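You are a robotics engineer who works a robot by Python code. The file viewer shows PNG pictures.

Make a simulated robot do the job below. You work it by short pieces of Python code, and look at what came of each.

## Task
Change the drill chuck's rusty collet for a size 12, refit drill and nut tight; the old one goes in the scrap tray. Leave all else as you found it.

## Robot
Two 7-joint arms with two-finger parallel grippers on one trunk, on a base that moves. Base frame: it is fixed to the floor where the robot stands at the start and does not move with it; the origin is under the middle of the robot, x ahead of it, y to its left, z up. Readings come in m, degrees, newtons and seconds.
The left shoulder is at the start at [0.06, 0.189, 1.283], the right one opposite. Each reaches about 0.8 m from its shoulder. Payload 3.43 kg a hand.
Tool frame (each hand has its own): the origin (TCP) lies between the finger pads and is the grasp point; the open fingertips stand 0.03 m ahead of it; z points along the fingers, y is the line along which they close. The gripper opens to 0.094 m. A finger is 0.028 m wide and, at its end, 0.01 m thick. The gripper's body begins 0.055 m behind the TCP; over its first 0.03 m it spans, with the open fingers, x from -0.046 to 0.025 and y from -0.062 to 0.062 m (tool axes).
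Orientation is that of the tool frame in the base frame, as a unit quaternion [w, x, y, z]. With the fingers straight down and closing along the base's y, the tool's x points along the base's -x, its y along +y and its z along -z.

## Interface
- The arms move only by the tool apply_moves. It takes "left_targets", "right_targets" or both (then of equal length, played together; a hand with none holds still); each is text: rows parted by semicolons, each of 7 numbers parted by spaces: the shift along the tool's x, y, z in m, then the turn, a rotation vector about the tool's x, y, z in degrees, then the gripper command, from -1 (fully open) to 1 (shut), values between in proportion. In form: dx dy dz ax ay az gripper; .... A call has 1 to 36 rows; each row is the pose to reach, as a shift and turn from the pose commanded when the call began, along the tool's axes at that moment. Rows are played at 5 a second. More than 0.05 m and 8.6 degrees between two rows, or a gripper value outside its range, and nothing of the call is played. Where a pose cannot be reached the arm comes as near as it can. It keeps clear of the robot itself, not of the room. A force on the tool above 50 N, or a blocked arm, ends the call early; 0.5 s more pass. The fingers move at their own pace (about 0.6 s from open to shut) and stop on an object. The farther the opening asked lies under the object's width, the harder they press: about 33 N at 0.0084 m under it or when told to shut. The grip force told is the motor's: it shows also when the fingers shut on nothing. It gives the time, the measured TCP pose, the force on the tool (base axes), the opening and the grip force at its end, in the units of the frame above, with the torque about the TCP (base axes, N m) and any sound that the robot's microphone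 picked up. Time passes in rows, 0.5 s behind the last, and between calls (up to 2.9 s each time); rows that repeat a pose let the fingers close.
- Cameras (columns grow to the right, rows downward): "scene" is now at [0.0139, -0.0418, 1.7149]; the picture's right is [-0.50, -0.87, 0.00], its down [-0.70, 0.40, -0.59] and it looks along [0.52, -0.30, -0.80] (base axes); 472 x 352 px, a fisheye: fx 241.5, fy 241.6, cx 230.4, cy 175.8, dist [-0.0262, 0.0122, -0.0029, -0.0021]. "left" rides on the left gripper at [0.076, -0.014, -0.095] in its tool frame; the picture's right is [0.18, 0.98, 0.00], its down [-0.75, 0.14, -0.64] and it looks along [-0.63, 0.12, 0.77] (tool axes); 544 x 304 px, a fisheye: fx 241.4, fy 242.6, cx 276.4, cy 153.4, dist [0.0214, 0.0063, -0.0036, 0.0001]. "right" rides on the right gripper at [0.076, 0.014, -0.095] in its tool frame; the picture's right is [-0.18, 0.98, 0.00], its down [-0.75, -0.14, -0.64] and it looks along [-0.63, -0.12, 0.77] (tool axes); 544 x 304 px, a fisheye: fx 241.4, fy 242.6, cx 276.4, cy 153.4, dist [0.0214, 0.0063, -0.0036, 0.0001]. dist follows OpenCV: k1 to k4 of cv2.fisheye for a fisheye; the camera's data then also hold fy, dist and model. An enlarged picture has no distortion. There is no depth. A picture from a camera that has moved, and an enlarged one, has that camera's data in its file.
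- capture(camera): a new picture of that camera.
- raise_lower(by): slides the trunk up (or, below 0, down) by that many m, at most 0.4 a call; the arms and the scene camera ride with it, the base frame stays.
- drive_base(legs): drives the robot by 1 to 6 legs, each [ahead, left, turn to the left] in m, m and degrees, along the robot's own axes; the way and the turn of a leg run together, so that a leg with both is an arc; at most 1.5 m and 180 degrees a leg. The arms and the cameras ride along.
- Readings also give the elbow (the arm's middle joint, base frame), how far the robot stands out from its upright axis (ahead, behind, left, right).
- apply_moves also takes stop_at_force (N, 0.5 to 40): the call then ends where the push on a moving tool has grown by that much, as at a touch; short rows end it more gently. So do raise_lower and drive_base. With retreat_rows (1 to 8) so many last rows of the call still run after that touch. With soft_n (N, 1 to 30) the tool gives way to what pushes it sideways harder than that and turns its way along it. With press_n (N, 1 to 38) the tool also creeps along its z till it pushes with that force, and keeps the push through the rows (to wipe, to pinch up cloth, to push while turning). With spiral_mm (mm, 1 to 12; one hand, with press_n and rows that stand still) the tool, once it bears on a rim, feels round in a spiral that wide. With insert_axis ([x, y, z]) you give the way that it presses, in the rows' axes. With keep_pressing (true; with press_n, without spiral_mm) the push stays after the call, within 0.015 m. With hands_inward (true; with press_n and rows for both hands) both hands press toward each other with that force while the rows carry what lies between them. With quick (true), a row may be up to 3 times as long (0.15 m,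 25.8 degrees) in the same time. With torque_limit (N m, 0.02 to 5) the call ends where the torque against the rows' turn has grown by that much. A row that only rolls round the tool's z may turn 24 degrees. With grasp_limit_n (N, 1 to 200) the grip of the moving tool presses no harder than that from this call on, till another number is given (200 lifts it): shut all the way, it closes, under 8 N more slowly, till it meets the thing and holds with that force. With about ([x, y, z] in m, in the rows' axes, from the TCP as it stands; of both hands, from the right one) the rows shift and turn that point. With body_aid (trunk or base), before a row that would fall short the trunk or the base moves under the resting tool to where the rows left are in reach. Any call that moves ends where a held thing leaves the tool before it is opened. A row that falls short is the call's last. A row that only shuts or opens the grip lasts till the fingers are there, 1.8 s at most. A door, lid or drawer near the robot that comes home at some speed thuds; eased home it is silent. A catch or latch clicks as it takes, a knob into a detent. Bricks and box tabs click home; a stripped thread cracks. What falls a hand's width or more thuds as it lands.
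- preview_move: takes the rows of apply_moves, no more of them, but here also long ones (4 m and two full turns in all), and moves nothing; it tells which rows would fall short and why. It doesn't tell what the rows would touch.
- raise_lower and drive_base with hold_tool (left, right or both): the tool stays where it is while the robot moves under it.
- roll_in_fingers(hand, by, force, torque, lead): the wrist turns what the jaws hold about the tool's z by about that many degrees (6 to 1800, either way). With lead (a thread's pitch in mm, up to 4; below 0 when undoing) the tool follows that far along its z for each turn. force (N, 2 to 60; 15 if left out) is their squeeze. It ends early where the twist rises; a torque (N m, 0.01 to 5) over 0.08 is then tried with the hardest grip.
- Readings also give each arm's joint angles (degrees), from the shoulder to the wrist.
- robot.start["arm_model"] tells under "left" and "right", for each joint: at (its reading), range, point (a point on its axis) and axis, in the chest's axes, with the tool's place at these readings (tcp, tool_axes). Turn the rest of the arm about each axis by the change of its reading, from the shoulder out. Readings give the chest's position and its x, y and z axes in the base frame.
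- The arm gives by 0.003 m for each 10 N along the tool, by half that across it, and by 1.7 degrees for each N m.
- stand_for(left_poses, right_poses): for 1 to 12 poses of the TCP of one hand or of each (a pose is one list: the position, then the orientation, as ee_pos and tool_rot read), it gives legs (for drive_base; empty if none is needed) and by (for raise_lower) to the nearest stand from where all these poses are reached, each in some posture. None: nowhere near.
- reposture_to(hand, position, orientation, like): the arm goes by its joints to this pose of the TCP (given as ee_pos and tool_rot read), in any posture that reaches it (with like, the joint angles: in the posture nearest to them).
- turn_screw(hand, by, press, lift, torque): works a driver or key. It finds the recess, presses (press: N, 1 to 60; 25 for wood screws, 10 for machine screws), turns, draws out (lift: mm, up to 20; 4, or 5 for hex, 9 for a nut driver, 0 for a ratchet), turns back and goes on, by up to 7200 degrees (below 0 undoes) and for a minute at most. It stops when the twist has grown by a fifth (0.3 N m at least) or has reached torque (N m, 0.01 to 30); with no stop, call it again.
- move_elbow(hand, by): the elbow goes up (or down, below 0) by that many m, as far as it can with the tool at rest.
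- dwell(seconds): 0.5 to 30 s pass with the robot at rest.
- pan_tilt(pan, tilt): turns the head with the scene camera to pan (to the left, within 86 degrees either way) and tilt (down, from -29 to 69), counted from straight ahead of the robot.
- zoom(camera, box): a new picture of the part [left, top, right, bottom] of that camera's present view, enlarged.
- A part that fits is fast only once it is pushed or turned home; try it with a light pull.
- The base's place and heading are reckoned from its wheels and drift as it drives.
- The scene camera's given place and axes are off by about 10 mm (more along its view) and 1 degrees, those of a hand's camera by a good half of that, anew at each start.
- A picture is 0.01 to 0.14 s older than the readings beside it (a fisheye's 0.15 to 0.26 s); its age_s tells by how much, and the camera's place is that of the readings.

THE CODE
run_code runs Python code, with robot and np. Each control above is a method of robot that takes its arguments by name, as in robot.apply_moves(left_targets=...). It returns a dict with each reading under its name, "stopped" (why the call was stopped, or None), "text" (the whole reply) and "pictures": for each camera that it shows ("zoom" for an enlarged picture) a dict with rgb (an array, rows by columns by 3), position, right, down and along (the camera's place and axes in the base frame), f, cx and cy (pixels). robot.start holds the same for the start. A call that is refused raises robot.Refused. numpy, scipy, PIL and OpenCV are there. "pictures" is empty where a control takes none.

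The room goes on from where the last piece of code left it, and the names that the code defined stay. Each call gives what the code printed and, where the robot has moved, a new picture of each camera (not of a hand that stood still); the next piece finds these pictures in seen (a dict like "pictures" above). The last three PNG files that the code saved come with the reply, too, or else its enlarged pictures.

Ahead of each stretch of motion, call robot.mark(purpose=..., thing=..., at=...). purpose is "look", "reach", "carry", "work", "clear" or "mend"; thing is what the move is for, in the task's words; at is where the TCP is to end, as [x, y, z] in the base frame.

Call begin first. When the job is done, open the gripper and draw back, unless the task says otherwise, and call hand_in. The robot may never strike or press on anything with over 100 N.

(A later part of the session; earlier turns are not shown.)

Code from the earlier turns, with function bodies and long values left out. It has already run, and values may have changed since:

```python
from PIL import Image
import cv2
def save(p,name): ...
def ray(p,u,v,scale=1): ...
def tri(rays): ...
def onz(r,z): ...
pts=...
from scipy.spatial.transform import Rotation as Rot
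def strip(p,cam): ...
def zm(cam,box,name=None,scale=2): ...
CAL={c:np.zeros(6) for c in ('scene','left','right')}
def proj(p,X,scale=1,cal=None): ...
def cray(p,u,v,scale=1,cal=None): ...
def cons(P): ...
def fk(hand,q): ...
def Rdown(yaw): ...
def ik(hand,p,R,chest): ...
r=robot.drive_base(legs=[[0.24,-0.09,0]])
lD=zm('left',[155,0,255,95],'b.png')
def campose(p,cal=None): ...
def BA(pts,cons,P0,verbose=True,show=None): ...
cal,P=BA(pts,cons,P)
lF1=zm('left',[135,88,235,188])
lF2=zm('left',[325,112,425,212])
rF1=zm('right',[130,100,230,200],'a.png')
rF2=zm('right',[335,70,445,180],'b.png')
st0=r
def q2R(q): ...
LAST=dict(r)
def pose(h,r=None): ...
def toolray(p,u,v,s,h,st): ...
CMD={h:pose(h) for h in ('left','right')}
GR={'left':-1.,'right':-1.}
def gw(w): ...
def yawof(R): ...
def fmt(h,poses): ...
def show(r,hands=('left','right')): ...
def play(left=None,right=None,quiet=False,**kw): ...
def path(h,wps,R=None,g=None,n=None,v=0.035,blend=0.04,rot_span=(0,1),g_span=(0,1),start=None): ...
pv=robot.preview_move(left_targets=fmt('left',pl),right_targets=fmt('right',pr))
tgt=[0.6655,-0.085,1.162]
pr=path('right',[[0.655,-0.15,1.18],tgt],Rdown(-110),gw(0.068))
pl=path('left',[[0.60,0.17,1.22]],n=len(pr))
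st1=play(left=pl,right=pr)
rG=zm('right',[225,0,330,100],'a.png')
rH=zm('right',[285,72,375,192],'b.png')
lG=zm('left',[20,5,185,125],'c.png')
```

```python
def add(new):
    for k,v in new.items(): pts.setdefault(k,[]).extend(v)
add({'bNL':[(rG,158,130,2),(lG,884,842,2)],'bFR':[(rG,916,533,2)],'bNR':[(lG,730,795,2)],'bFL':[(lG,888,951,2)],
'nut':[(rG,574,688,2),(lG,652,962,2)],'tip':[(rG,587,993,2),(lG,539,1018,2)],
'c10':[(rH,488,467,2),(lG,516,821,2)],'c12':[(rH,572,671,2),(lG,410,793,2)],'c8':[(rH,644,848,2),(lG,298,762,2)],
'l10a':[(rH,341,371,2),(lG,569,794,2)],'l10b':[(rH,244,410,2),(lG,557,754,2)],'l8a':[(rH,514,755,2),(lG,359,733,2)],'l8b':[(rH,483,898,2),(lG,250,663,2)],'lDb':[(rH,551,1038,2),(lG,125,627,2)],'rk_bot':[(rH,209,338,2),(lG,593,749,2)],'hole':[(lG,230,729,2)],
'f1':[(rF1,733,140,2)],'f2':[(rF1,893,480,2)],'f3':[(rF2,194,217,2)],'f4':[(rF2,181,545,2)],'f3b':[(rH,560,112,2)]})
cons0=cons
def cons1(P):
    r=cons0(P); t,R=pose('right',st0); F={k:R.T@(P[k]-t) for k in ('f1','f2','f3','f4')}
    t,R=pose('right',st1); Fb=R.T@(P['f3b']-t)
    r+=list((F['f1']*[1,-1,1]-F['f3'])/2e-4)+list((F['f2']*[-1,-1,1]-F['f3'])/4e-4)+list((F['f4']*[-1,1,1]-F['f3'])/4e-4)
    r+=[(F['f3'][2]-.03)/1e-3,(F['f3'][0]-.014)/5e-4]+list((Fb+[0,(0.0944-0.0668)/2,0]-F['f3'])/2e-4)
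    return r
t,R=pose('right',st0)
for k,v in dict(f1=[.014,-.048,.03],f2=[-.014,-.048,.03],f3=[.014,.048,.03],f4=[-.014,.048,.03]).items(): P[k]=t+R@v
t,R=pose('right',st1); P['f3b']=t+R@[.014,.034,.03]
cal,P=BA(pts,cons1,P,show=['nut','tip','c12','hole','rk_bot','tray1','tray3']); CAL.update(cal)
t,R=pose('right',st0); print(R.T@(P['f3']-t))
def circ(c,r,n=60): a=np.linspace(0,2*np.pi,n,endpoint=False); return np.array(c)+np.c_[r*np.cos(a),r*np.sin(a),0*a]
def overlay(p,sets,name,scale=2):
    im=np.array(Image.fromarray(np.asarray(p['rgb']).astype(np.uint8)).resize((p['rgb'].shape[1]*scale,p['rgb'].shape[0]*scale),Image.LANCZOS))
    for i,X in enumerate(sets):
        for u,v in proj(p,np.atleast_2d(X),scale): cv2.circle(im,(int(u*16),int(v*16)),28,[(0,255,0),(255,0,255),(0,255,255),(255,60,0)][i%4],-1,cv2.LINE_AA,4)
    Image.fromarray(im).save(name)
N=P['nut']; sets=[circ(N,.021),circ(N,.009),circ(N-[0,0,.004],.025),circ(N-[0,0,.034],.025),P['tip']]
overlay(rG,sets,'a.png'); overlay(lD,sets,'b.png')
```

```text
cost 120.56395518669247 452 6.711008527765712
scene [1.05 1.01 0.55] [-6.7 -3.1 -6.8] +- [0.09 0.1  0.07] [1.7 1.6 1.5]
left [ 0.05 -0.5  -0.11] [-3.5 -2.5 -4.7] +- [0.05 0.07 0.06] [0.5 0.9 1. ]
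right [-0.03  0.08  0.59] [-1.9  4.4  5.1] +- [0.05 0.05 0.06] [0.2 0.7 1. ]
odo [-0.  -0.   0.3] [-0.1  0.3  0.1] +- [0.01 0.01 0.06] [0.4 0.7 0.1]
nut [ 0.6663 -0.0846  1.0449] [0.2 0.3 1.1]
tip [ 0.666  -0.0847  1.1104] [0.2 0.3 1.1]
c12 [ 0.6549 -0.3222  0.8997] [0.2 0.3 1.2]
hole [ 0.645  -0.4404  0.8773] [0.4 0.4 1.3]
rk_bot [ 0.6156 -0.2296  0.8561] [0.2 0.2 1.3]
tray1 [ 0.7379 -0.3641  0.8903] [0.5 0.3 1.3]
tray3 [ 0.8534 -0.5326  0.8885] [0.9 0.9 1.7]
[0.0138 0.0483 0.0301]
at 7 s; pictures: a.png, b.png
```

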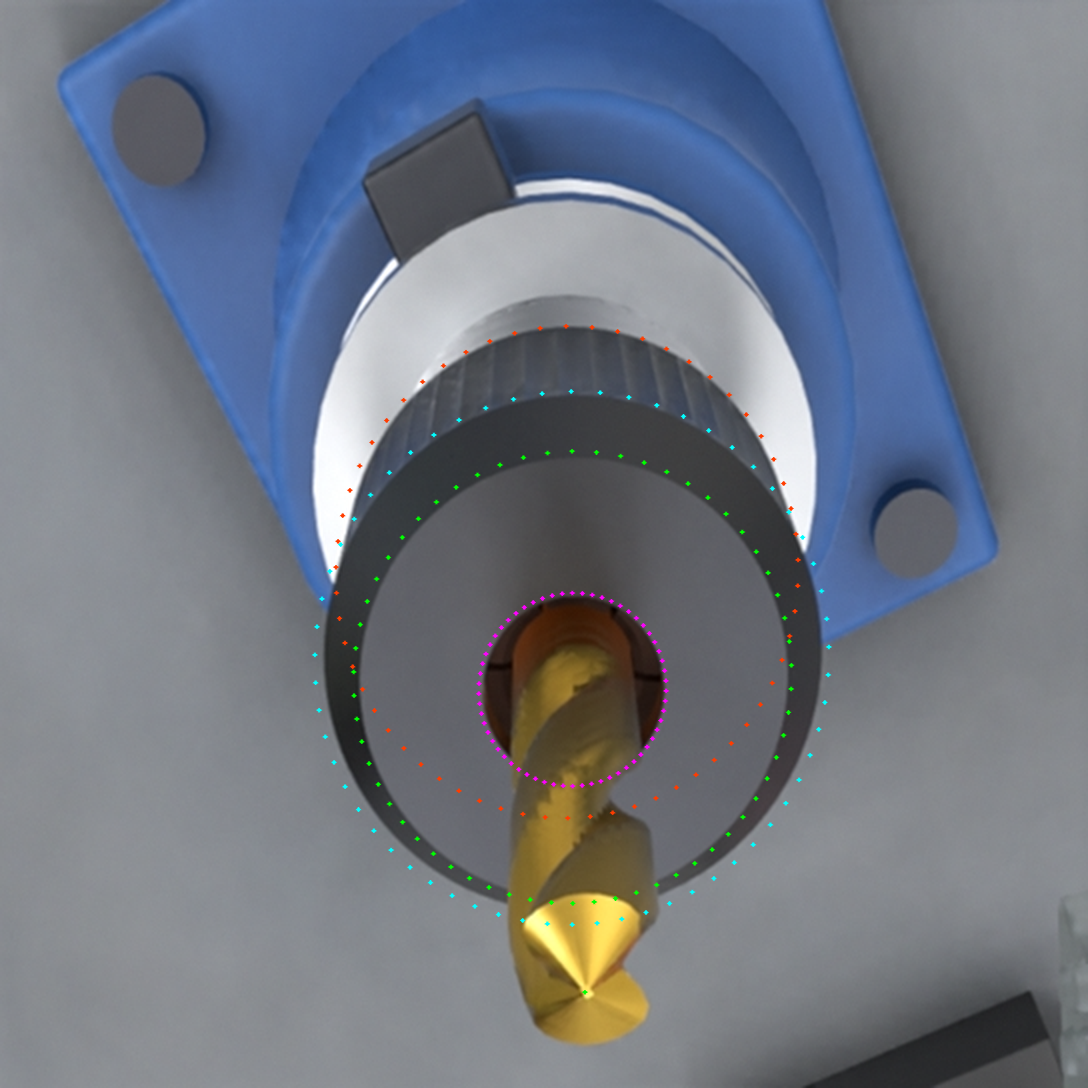

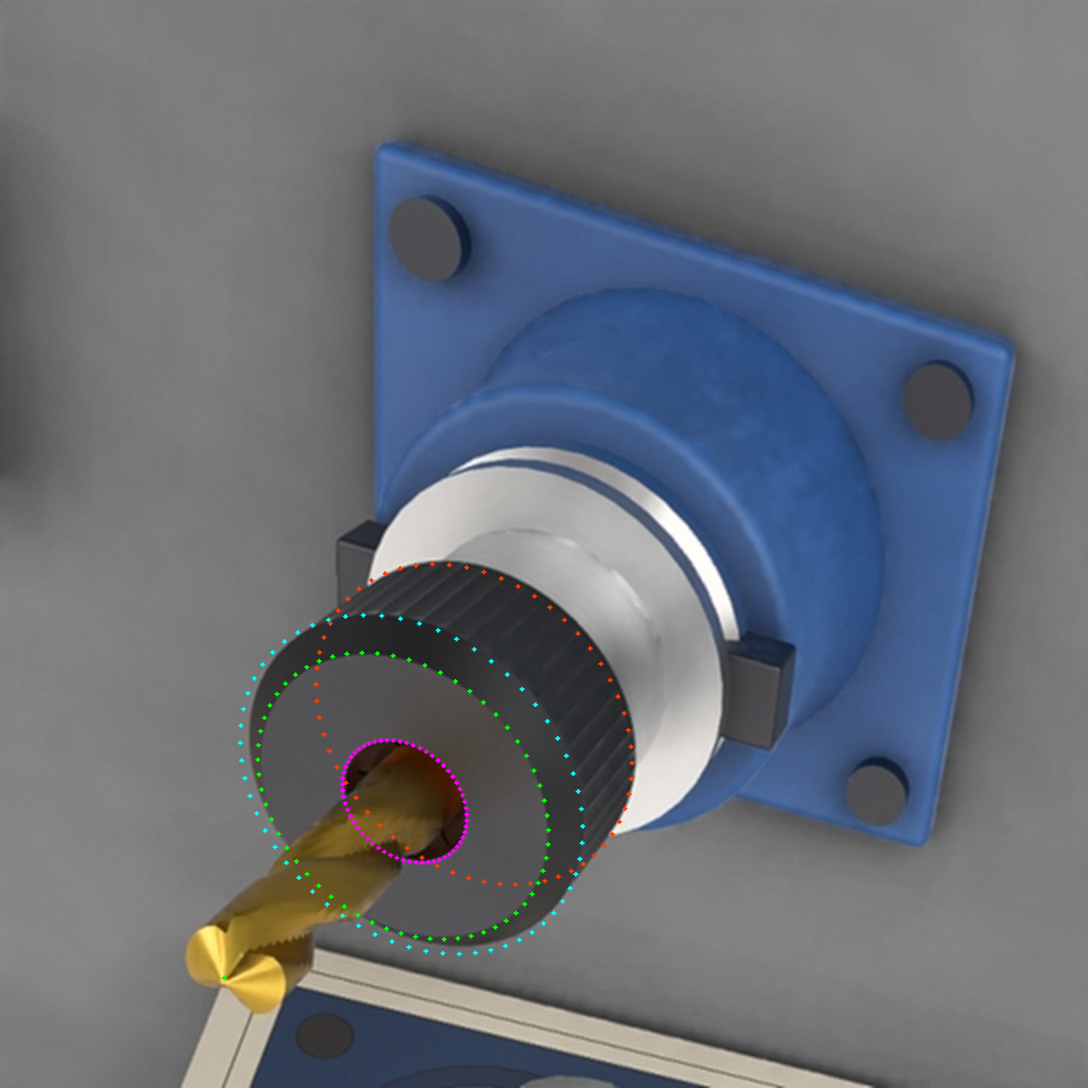

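```python
AX=np.array([0.6662,-0.0846])
def at(z,xy=None): return np.r_[AX if xy is None else xy,z]
def sync(h): CMD[h]=pose(h)
sync('right'); sync('left')
robot.mark(purpose='reach',thing='nut',at=list(at(1.0585)))
r=play(right=path('right',[at(1.14),at(1.070)],Rdown(-110),v=0.025))
sync('right')
st2=play(right=path('right',[at(1.0585)],Rdown(-110),n=2),stop_at_force=4)
lI=zm('left',[20,40,140,160],'a.png')
rI=zm('right',[205,75,365,205],'b.png')
```

```text
t 8.3 stopped: None
  right [ 0.6646 -0.0848  1.0705] cmd-meas [ 1.6  0.2 -0.5] yaw -110.2 tilt [ 0.1  -0.35] F [0.4, -1.3, 0.0] M [0.0, -0.03, 0.0] w 0.0668 gf 0.1 q [-26.9, 34.4, 18.8, 92.9, -0.6, 34.0, 138.3]
  > right joints allow a turn about the tool's z of: [30.0, -310.0]
t 9.2 stopped: None
  right [ 0.6691 -0.082   1.0592] cmd-meas [-2.9 -2.6 -0.7] yaw -109.8 tilt [ 0.07 -0.09] F [-0.3, 0.7, 0.7] M [-0.02, 0.0, -0.03] w 0.0668 gf 0.1 q [-26.9, 36.0, 19.3, 92.0, -0.1, 32.6, 137.5]
  > right joints allow a turn about the tool's z of: [30.0, -310.0]
at 9 s; pictures: scene, right, a.png, b.png
```

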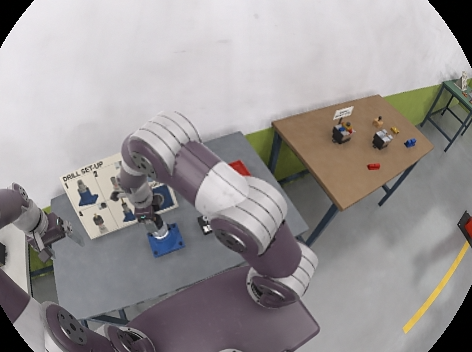

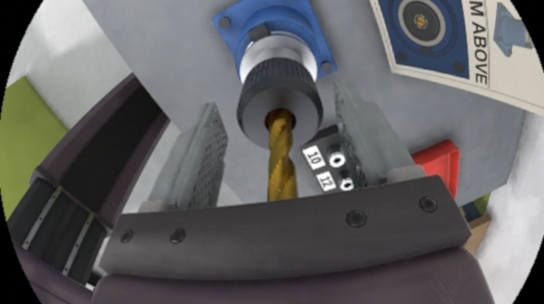

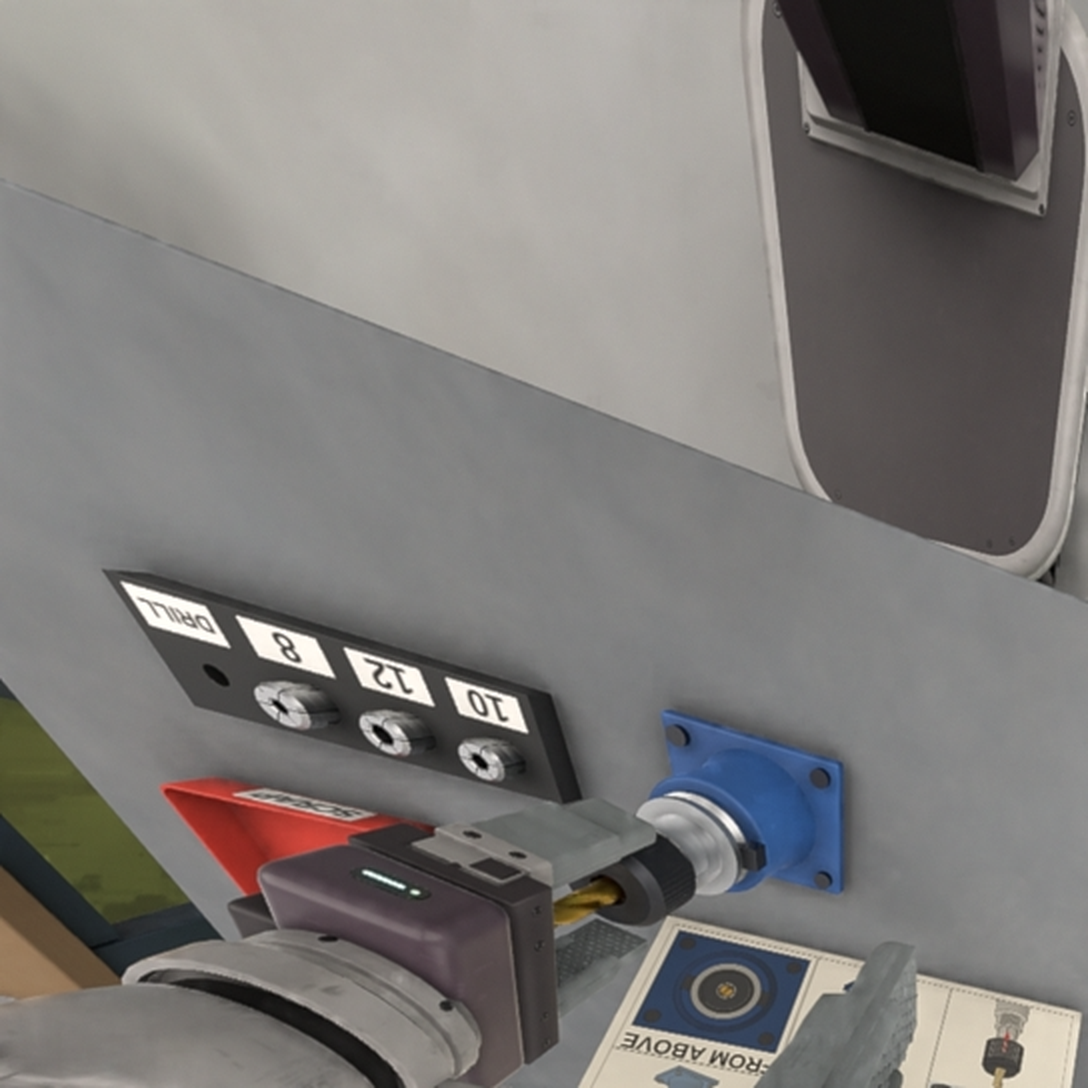

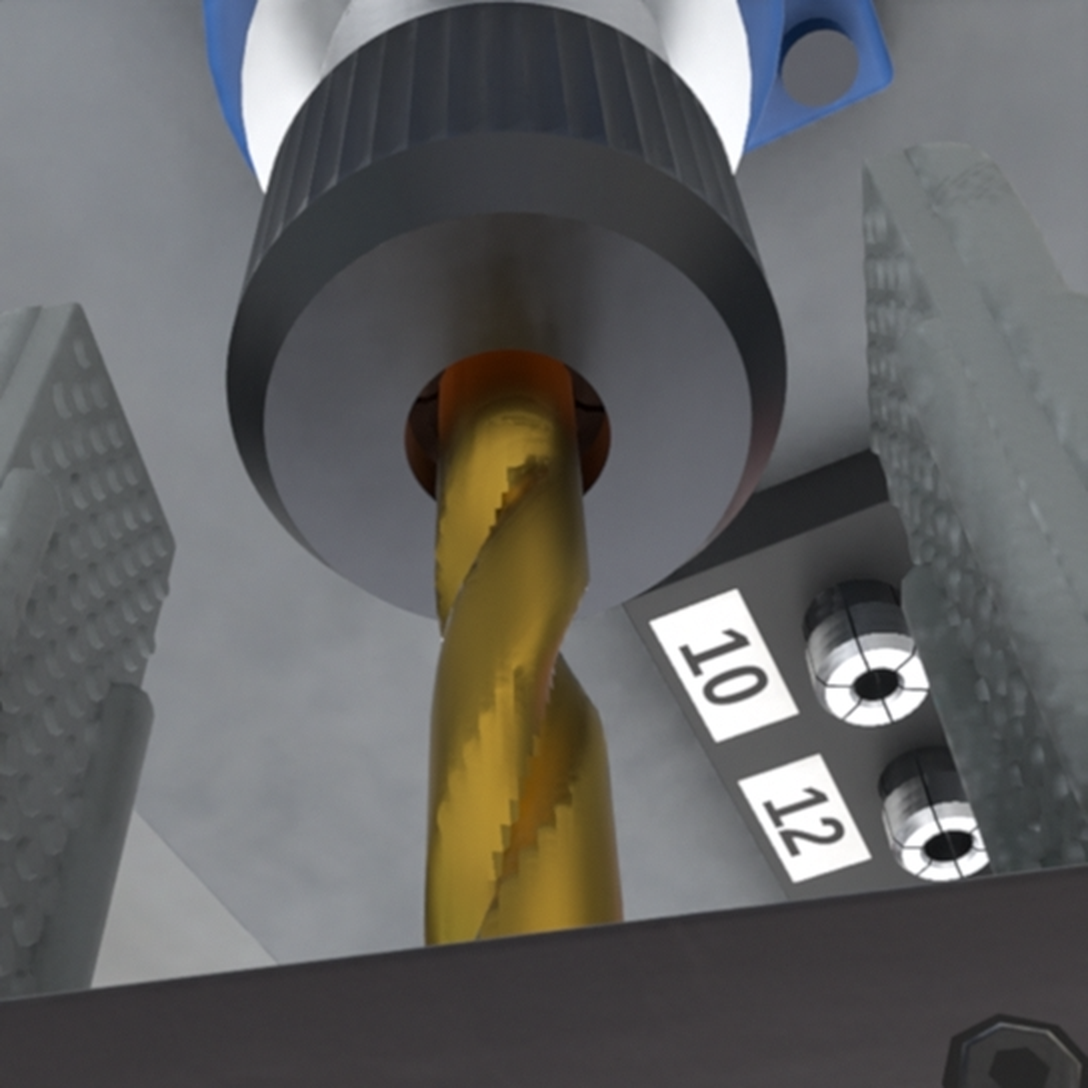

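```python
c=robot.capture(camera='right'); print(c['text'], c.keys())
# tool pose from a hand camera's given pose
def camrel(p,h,st):
    t,R=pose(h,st); campose(p); return R.T@(np.array(p['position'])-t),R.T@p['_R']
S_r=robot.start['pictures']['right'];S_r['cam']='right';S_l=robot.start['pictures']['left'];S_l['cam']='left'
REL={'right':camrel(S_r,'right',robot.start),'left':camrel(S_l,'left',robot.start)}
print(REL['right'][0],camrel(rF1,'right',st0)[0],camrel(rG,'right',st1)[0],camrel(rI,'right',st2)[0])
def tool_from(p):
    campose(p); a,B=REL[p['cam']]; R=p['_R']@B.T; return np.array(p['position'])-R@a,R
rJ=zm('right',[230,50,330,160])
t,R=tool_from(rJ); print(t,yawof(R),np.degrees(R[:2,2]))
N=P['nut']; sets=[circ(N,.0204),circ(N,.0085),circ(N-[0,0,.0055],.0244),circ(N-[0,0,.036],.0244)]
overlay(rJ,sets,'a.png')
```

```text
taken dict_keys(['stopped', 'text', 'taken', 'pictures'])
[ 0.0767  0.0137 -0.0948] [ 0.0772  0.0151 -0.0955] [ 0.0752  0.0129 -0.0945] [ 0.0748  0.0127 -0.0937]
[ 0.6672 -0.0833  1.0581] -109.8673921206903 [-0.0702 -0.0366]
at 9 s; pictures: a.png
```

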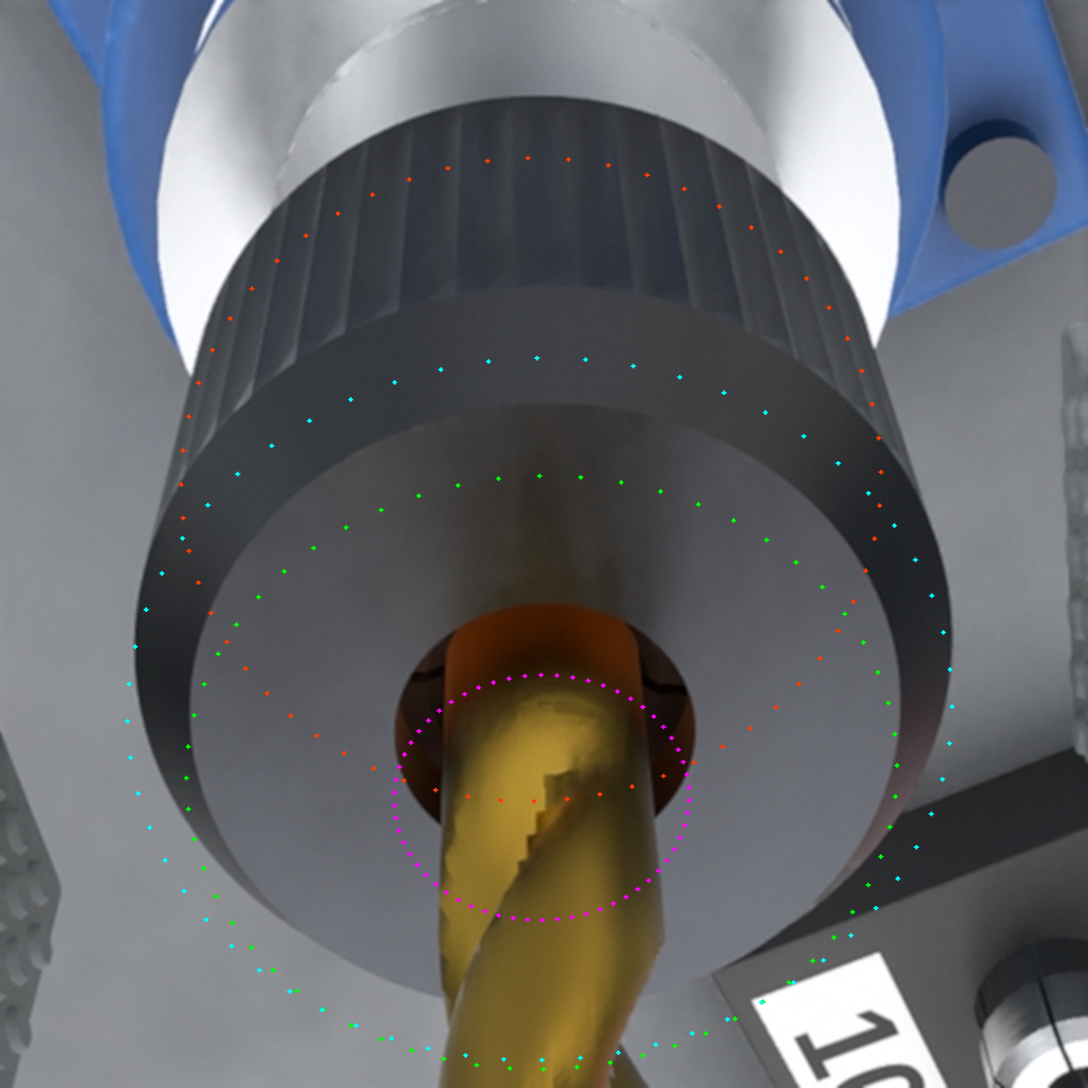

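```python
for p,s in ((S_r,robot.start),(rF1,st0),(rG,st1),(rI,st2),(rJ,st2)):
    a,B=camrel(p,'right',s); print(a,Rot.from_matrix(REL['right'][1].T@B).as_rotvec(degrees=True))
for p,s in ((S_l,robot.start),(lD,st0),(lG,st1),(lI,st2)):
    a,B=camrel(p,'left',s); print(a,Rot.from_matrix(REL['left'][1].T@B).as_rotvec(degrees=True),p['position'],s['left_ee_pos'])
for s in (robot.start,st0,st1,r,st2):
    x,y,hd=s['robot x, y, heading']; Q=Rot.from_euler('z',hd,degrees=True).as_matrix()
    a,B=fk('right',s['right_joint angles']); print(Q@a+[x,y,1.2823],s['right_ee_pos'],s['chest position'],s['left_ee_pos'],s['robot x, y, heading'])
print(REL['right'][1].T)
Image.fromarray(lF1['rgb']).resize((1088,1088),Image.LANCZOS).save('a.png');Image.fromarray(lF2['rgb']).resize((1088,1088),Image.LANCZOS).save('b.png')
```

```text
[ 0.0767  0.0137 -0.0948] [0. 0. 0.]
[ 0.0772  0.0151 -0.0955] [ 0.1097  0.0685 -0.0671]
[ 0.0752  0.0129 -0.0945] [-0.0358 -0.0686 -0.0652]
[ 0.0748  0.0127 -0.0937] [-0.0198 -0.1614 -0.0351]
[ 0.0748  0.0127 -0.0937] [-0.0198 -0.1614 -0.0351]
[ 0.078  -0.0147 -0.0934] [0. 0. 0.] [0.3169 0.1133 1.342 ] [0.3947, 0.1278, 1.2484]
[ 0.0763 -0.0155 -0.0954] [ 0.3275  0.1554 -0.0025] [0.5481 0.028  1.3423] [0.6242, 0.0443, 1.2469]
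[ 0.0756 -0.0156 -0.0929] [0.2073 0.0457 0.0388] [0.5226 0.1541 1.3156] [0.598, 0.1705, 1.2227]
[ 0.0756 -0.0156 -0.093 ] [0.2274 0.0346 0.0259] [0.5229 0.1543 1.3155] [0.5983, 0.1707, 1.2225]
[ 0.3949 -0.2727  1.2071] [0.3921, -0.2722, 1.2051] [0.0023, -0.0003, 1.2823] [0.3947, 0.1278, 1.2484] [0.0056, -0.0007, 0.0]
[ 0.6206 -0.3554  1.2073] [0.6264, -0.3571, 1.206] [0.2342, -0.0898, 1.2814] [0.6242, 0.0443, 1.2469] [0.2298, -0.087, 0.5]
[ 0.6581 -0.0856  1.1624] [0.6637, -0.0864, 1.1609] [0.2327, -0.0888, 1.2834] [0.598, 0.1705, 1.2227] [0.2296, -0.0869, 0.5]
[ 0.6605 -0.0839  1.0715] [0.6646, -0.0848, 1.0705] [0.2329, -0.0887, 1.2834] [0.5983, 0.1707, 1.2226] [0.2296, -0.0869, 0.5]
[ 0.6622 -0.082   1.0597] [0.6691, -0.082, 1.0592] [0.233, -0.0887, 1.2834] [0.5983, 0.1707, 1.2225] [0.2296, -0.0869, 0.5]
[[-0.184   0.9829 -0.0017]
 [-0.7537 -0.1422 -0.6417]
 [-0.631  -0.1168  0.767 ]]
at 9 s; pictures: a.png, b.png
```

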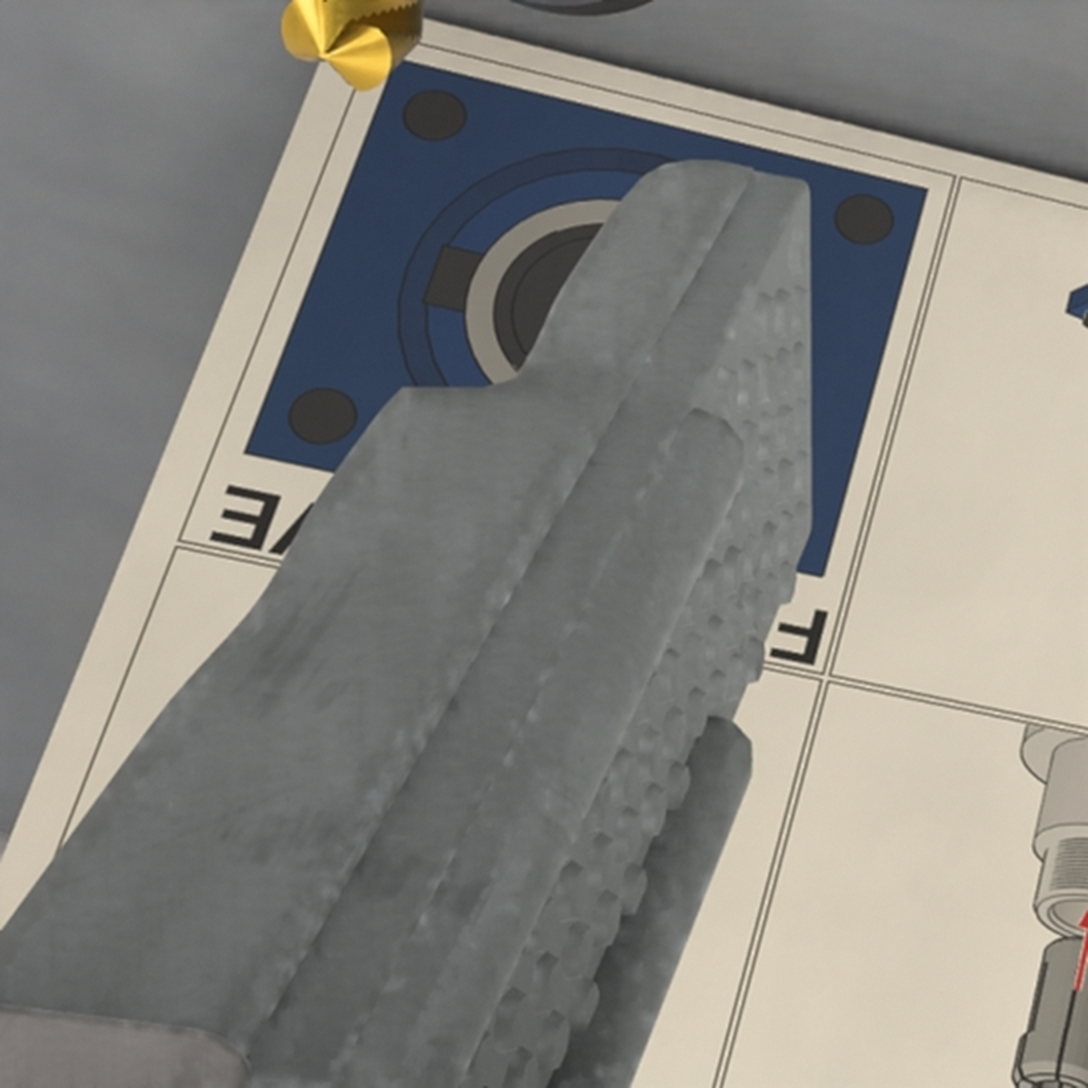

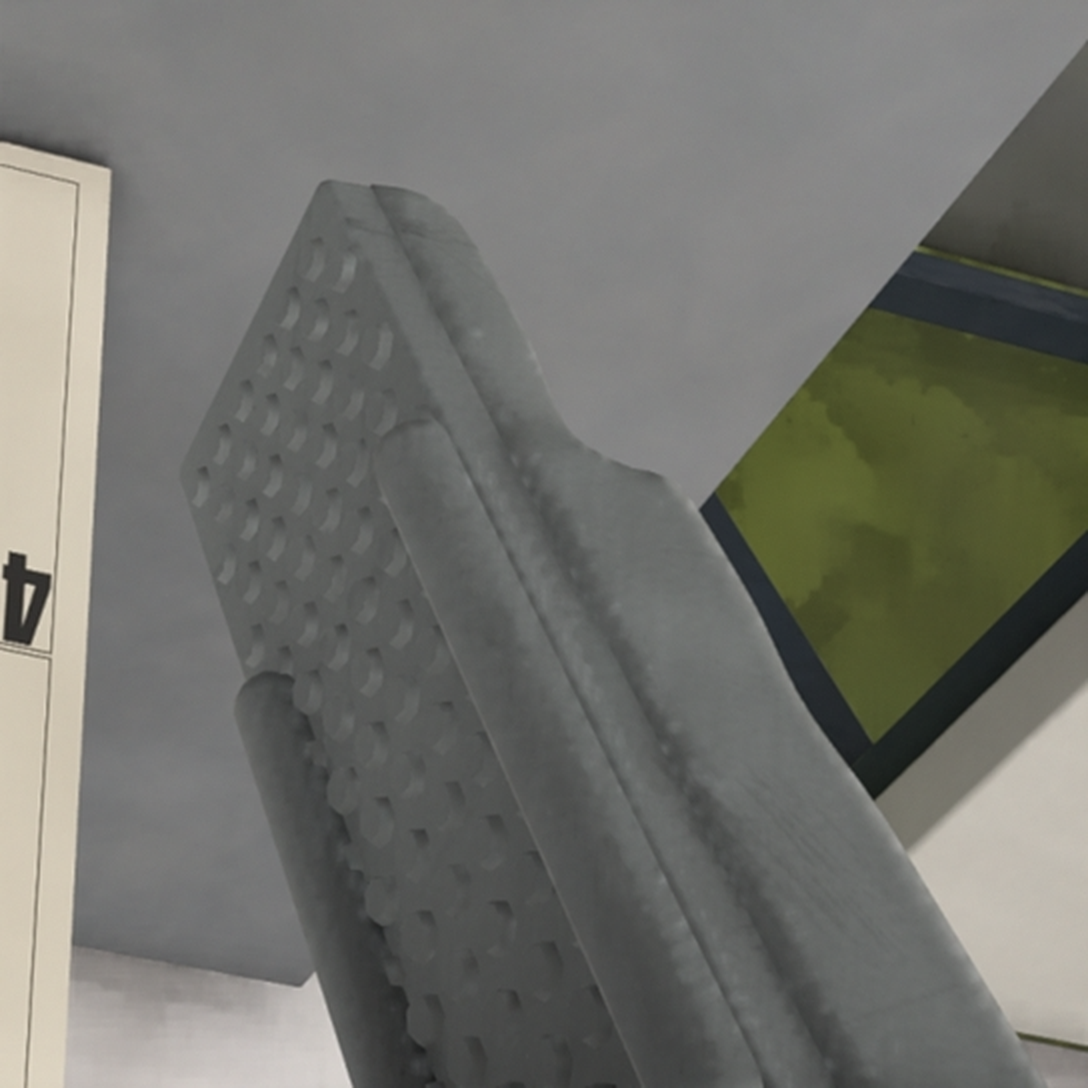

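```python
rK=zm('right',[205,75,365,205]); rJ2=zm('right',[230,50,330,160])
print(rI['age_s'],rJ['age_s'],rK['age_s'],rI['position'],rJ['position'],rK['position'])
g=lambda p: cv2.cvtColor(p['rgb'],cv2.COLOR_RGB2GRAY).astype(np.float32)
print(cv2.phaseCorrelate(g(rI)[:300,100:420],g(rK)[:300,100:420]),cv2.phaseCorrelate(g(rJ),g(rJ2)))
overlay(rK,sets+[np.array([P[k] for k in ('bFR','c10','c12','l10a','l10b')])],'a.png')
lJ=zm('left',[70,60,135,125],'b.png')
t,R=pose('right',st2)
overlay(lJ,sets+[np.array([t+R@[sx*.014,sy*.0345,.03] for sx in(1,-1) for sy in (1,-1)])],'b.png')
```

```text
0.231 0.231 0.231 [ 0.7063 -0.0158  1.1528] [ 0.7063 -0.0158  1.1528] [ 0.7063 -0.0158  1.1528]
((0.015183757884614124, -0.030237176027270607), 0.9373742974599203) ((0.006177672542946766, -0.0031574972374528443), 0.9636294841766357)
at 9 s; pictures: a.png, b.png
```

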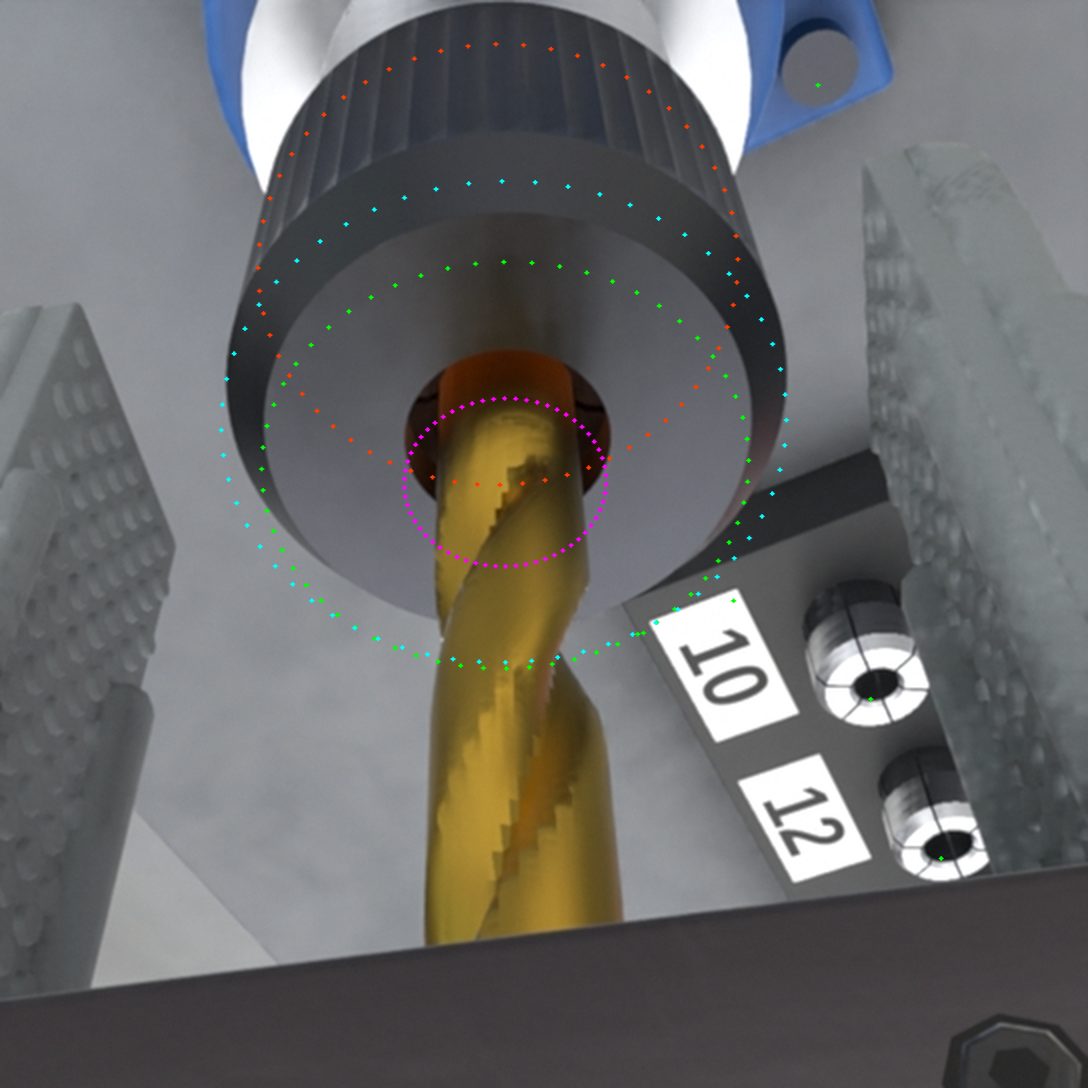

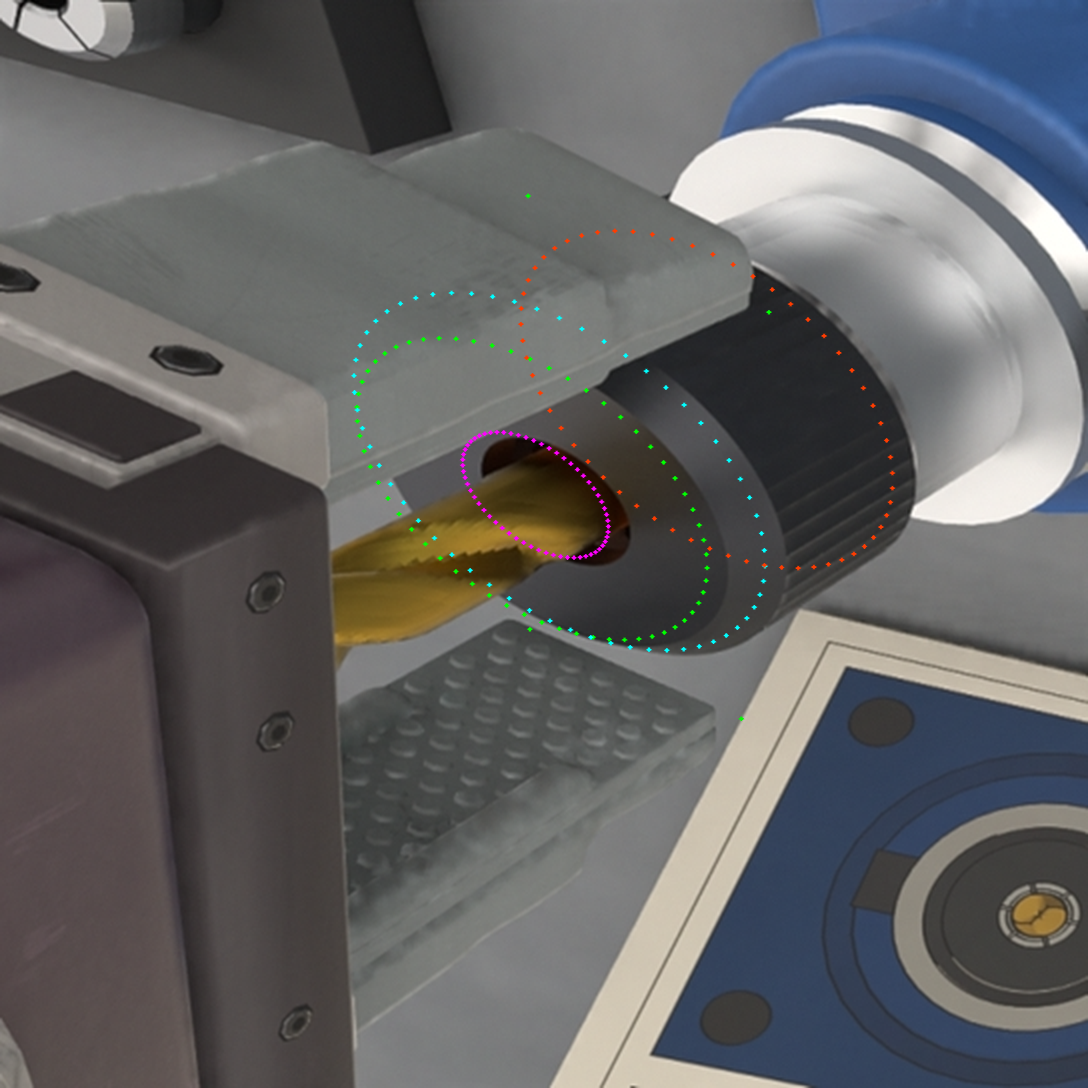

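```python
def rest(s=0.5,hands=('right',)):
    r=robot.dwell(seconds=s); LAST.update(r); show(r,hands); return r
st2=rest()
rK=zm('right',[205,75,365,205]); rJ2=zm('right',[230,50,330,160]); lJ2=zm('left',[70,60,135,125])
print(rK['position'],cv2.phaseCorrelate(g(rI)[:300,100:420],g(rK)[:300,100:420]),cv2.phaseCorrelate(g(rJ),g(rJ2)),cv2.phaseCorrelate(g(lJ)[:,:170],g(lJ2)[:,:170]),cv2.phaseCorrelate(g(lJ)[:,380:],g(lJ2)[:,380:]))
rL=zm('right',[208,0,340,100],'a.png')
lK=zm('left',[115,12,190,85],'b.png')
```

```text
t 9.8 stopped: None
  right [ 0.669  -0.0819  1.0593] cmd-meas [-2.8 -2.7 -0.8] yaw -109.8 tilt [ 0.07 -0.09] F [-0.3, -0.1, -0.4] M [0.0, 0.05, 0.0] w 0.0668 gf 0.1 q [-26.9, 36.0, 19.3, 92.0, -0.1, 32.6, 137.4]
[ 0.7062 -0.0157  1.1529] ((2.6606962346332352, 1.4611476206850966), 0.9425816078186036) ((-0.035176378504729655, 1.7942519815374567), 0.12321199421529416) ((0.29954561184929673, -0.49614579105394796), 0.8380718819153161) ((0.10711925522961963, 0.1688312916961081), 1.0087171038727702)
at 10 s; pictures: scene, a.png, b.png
```

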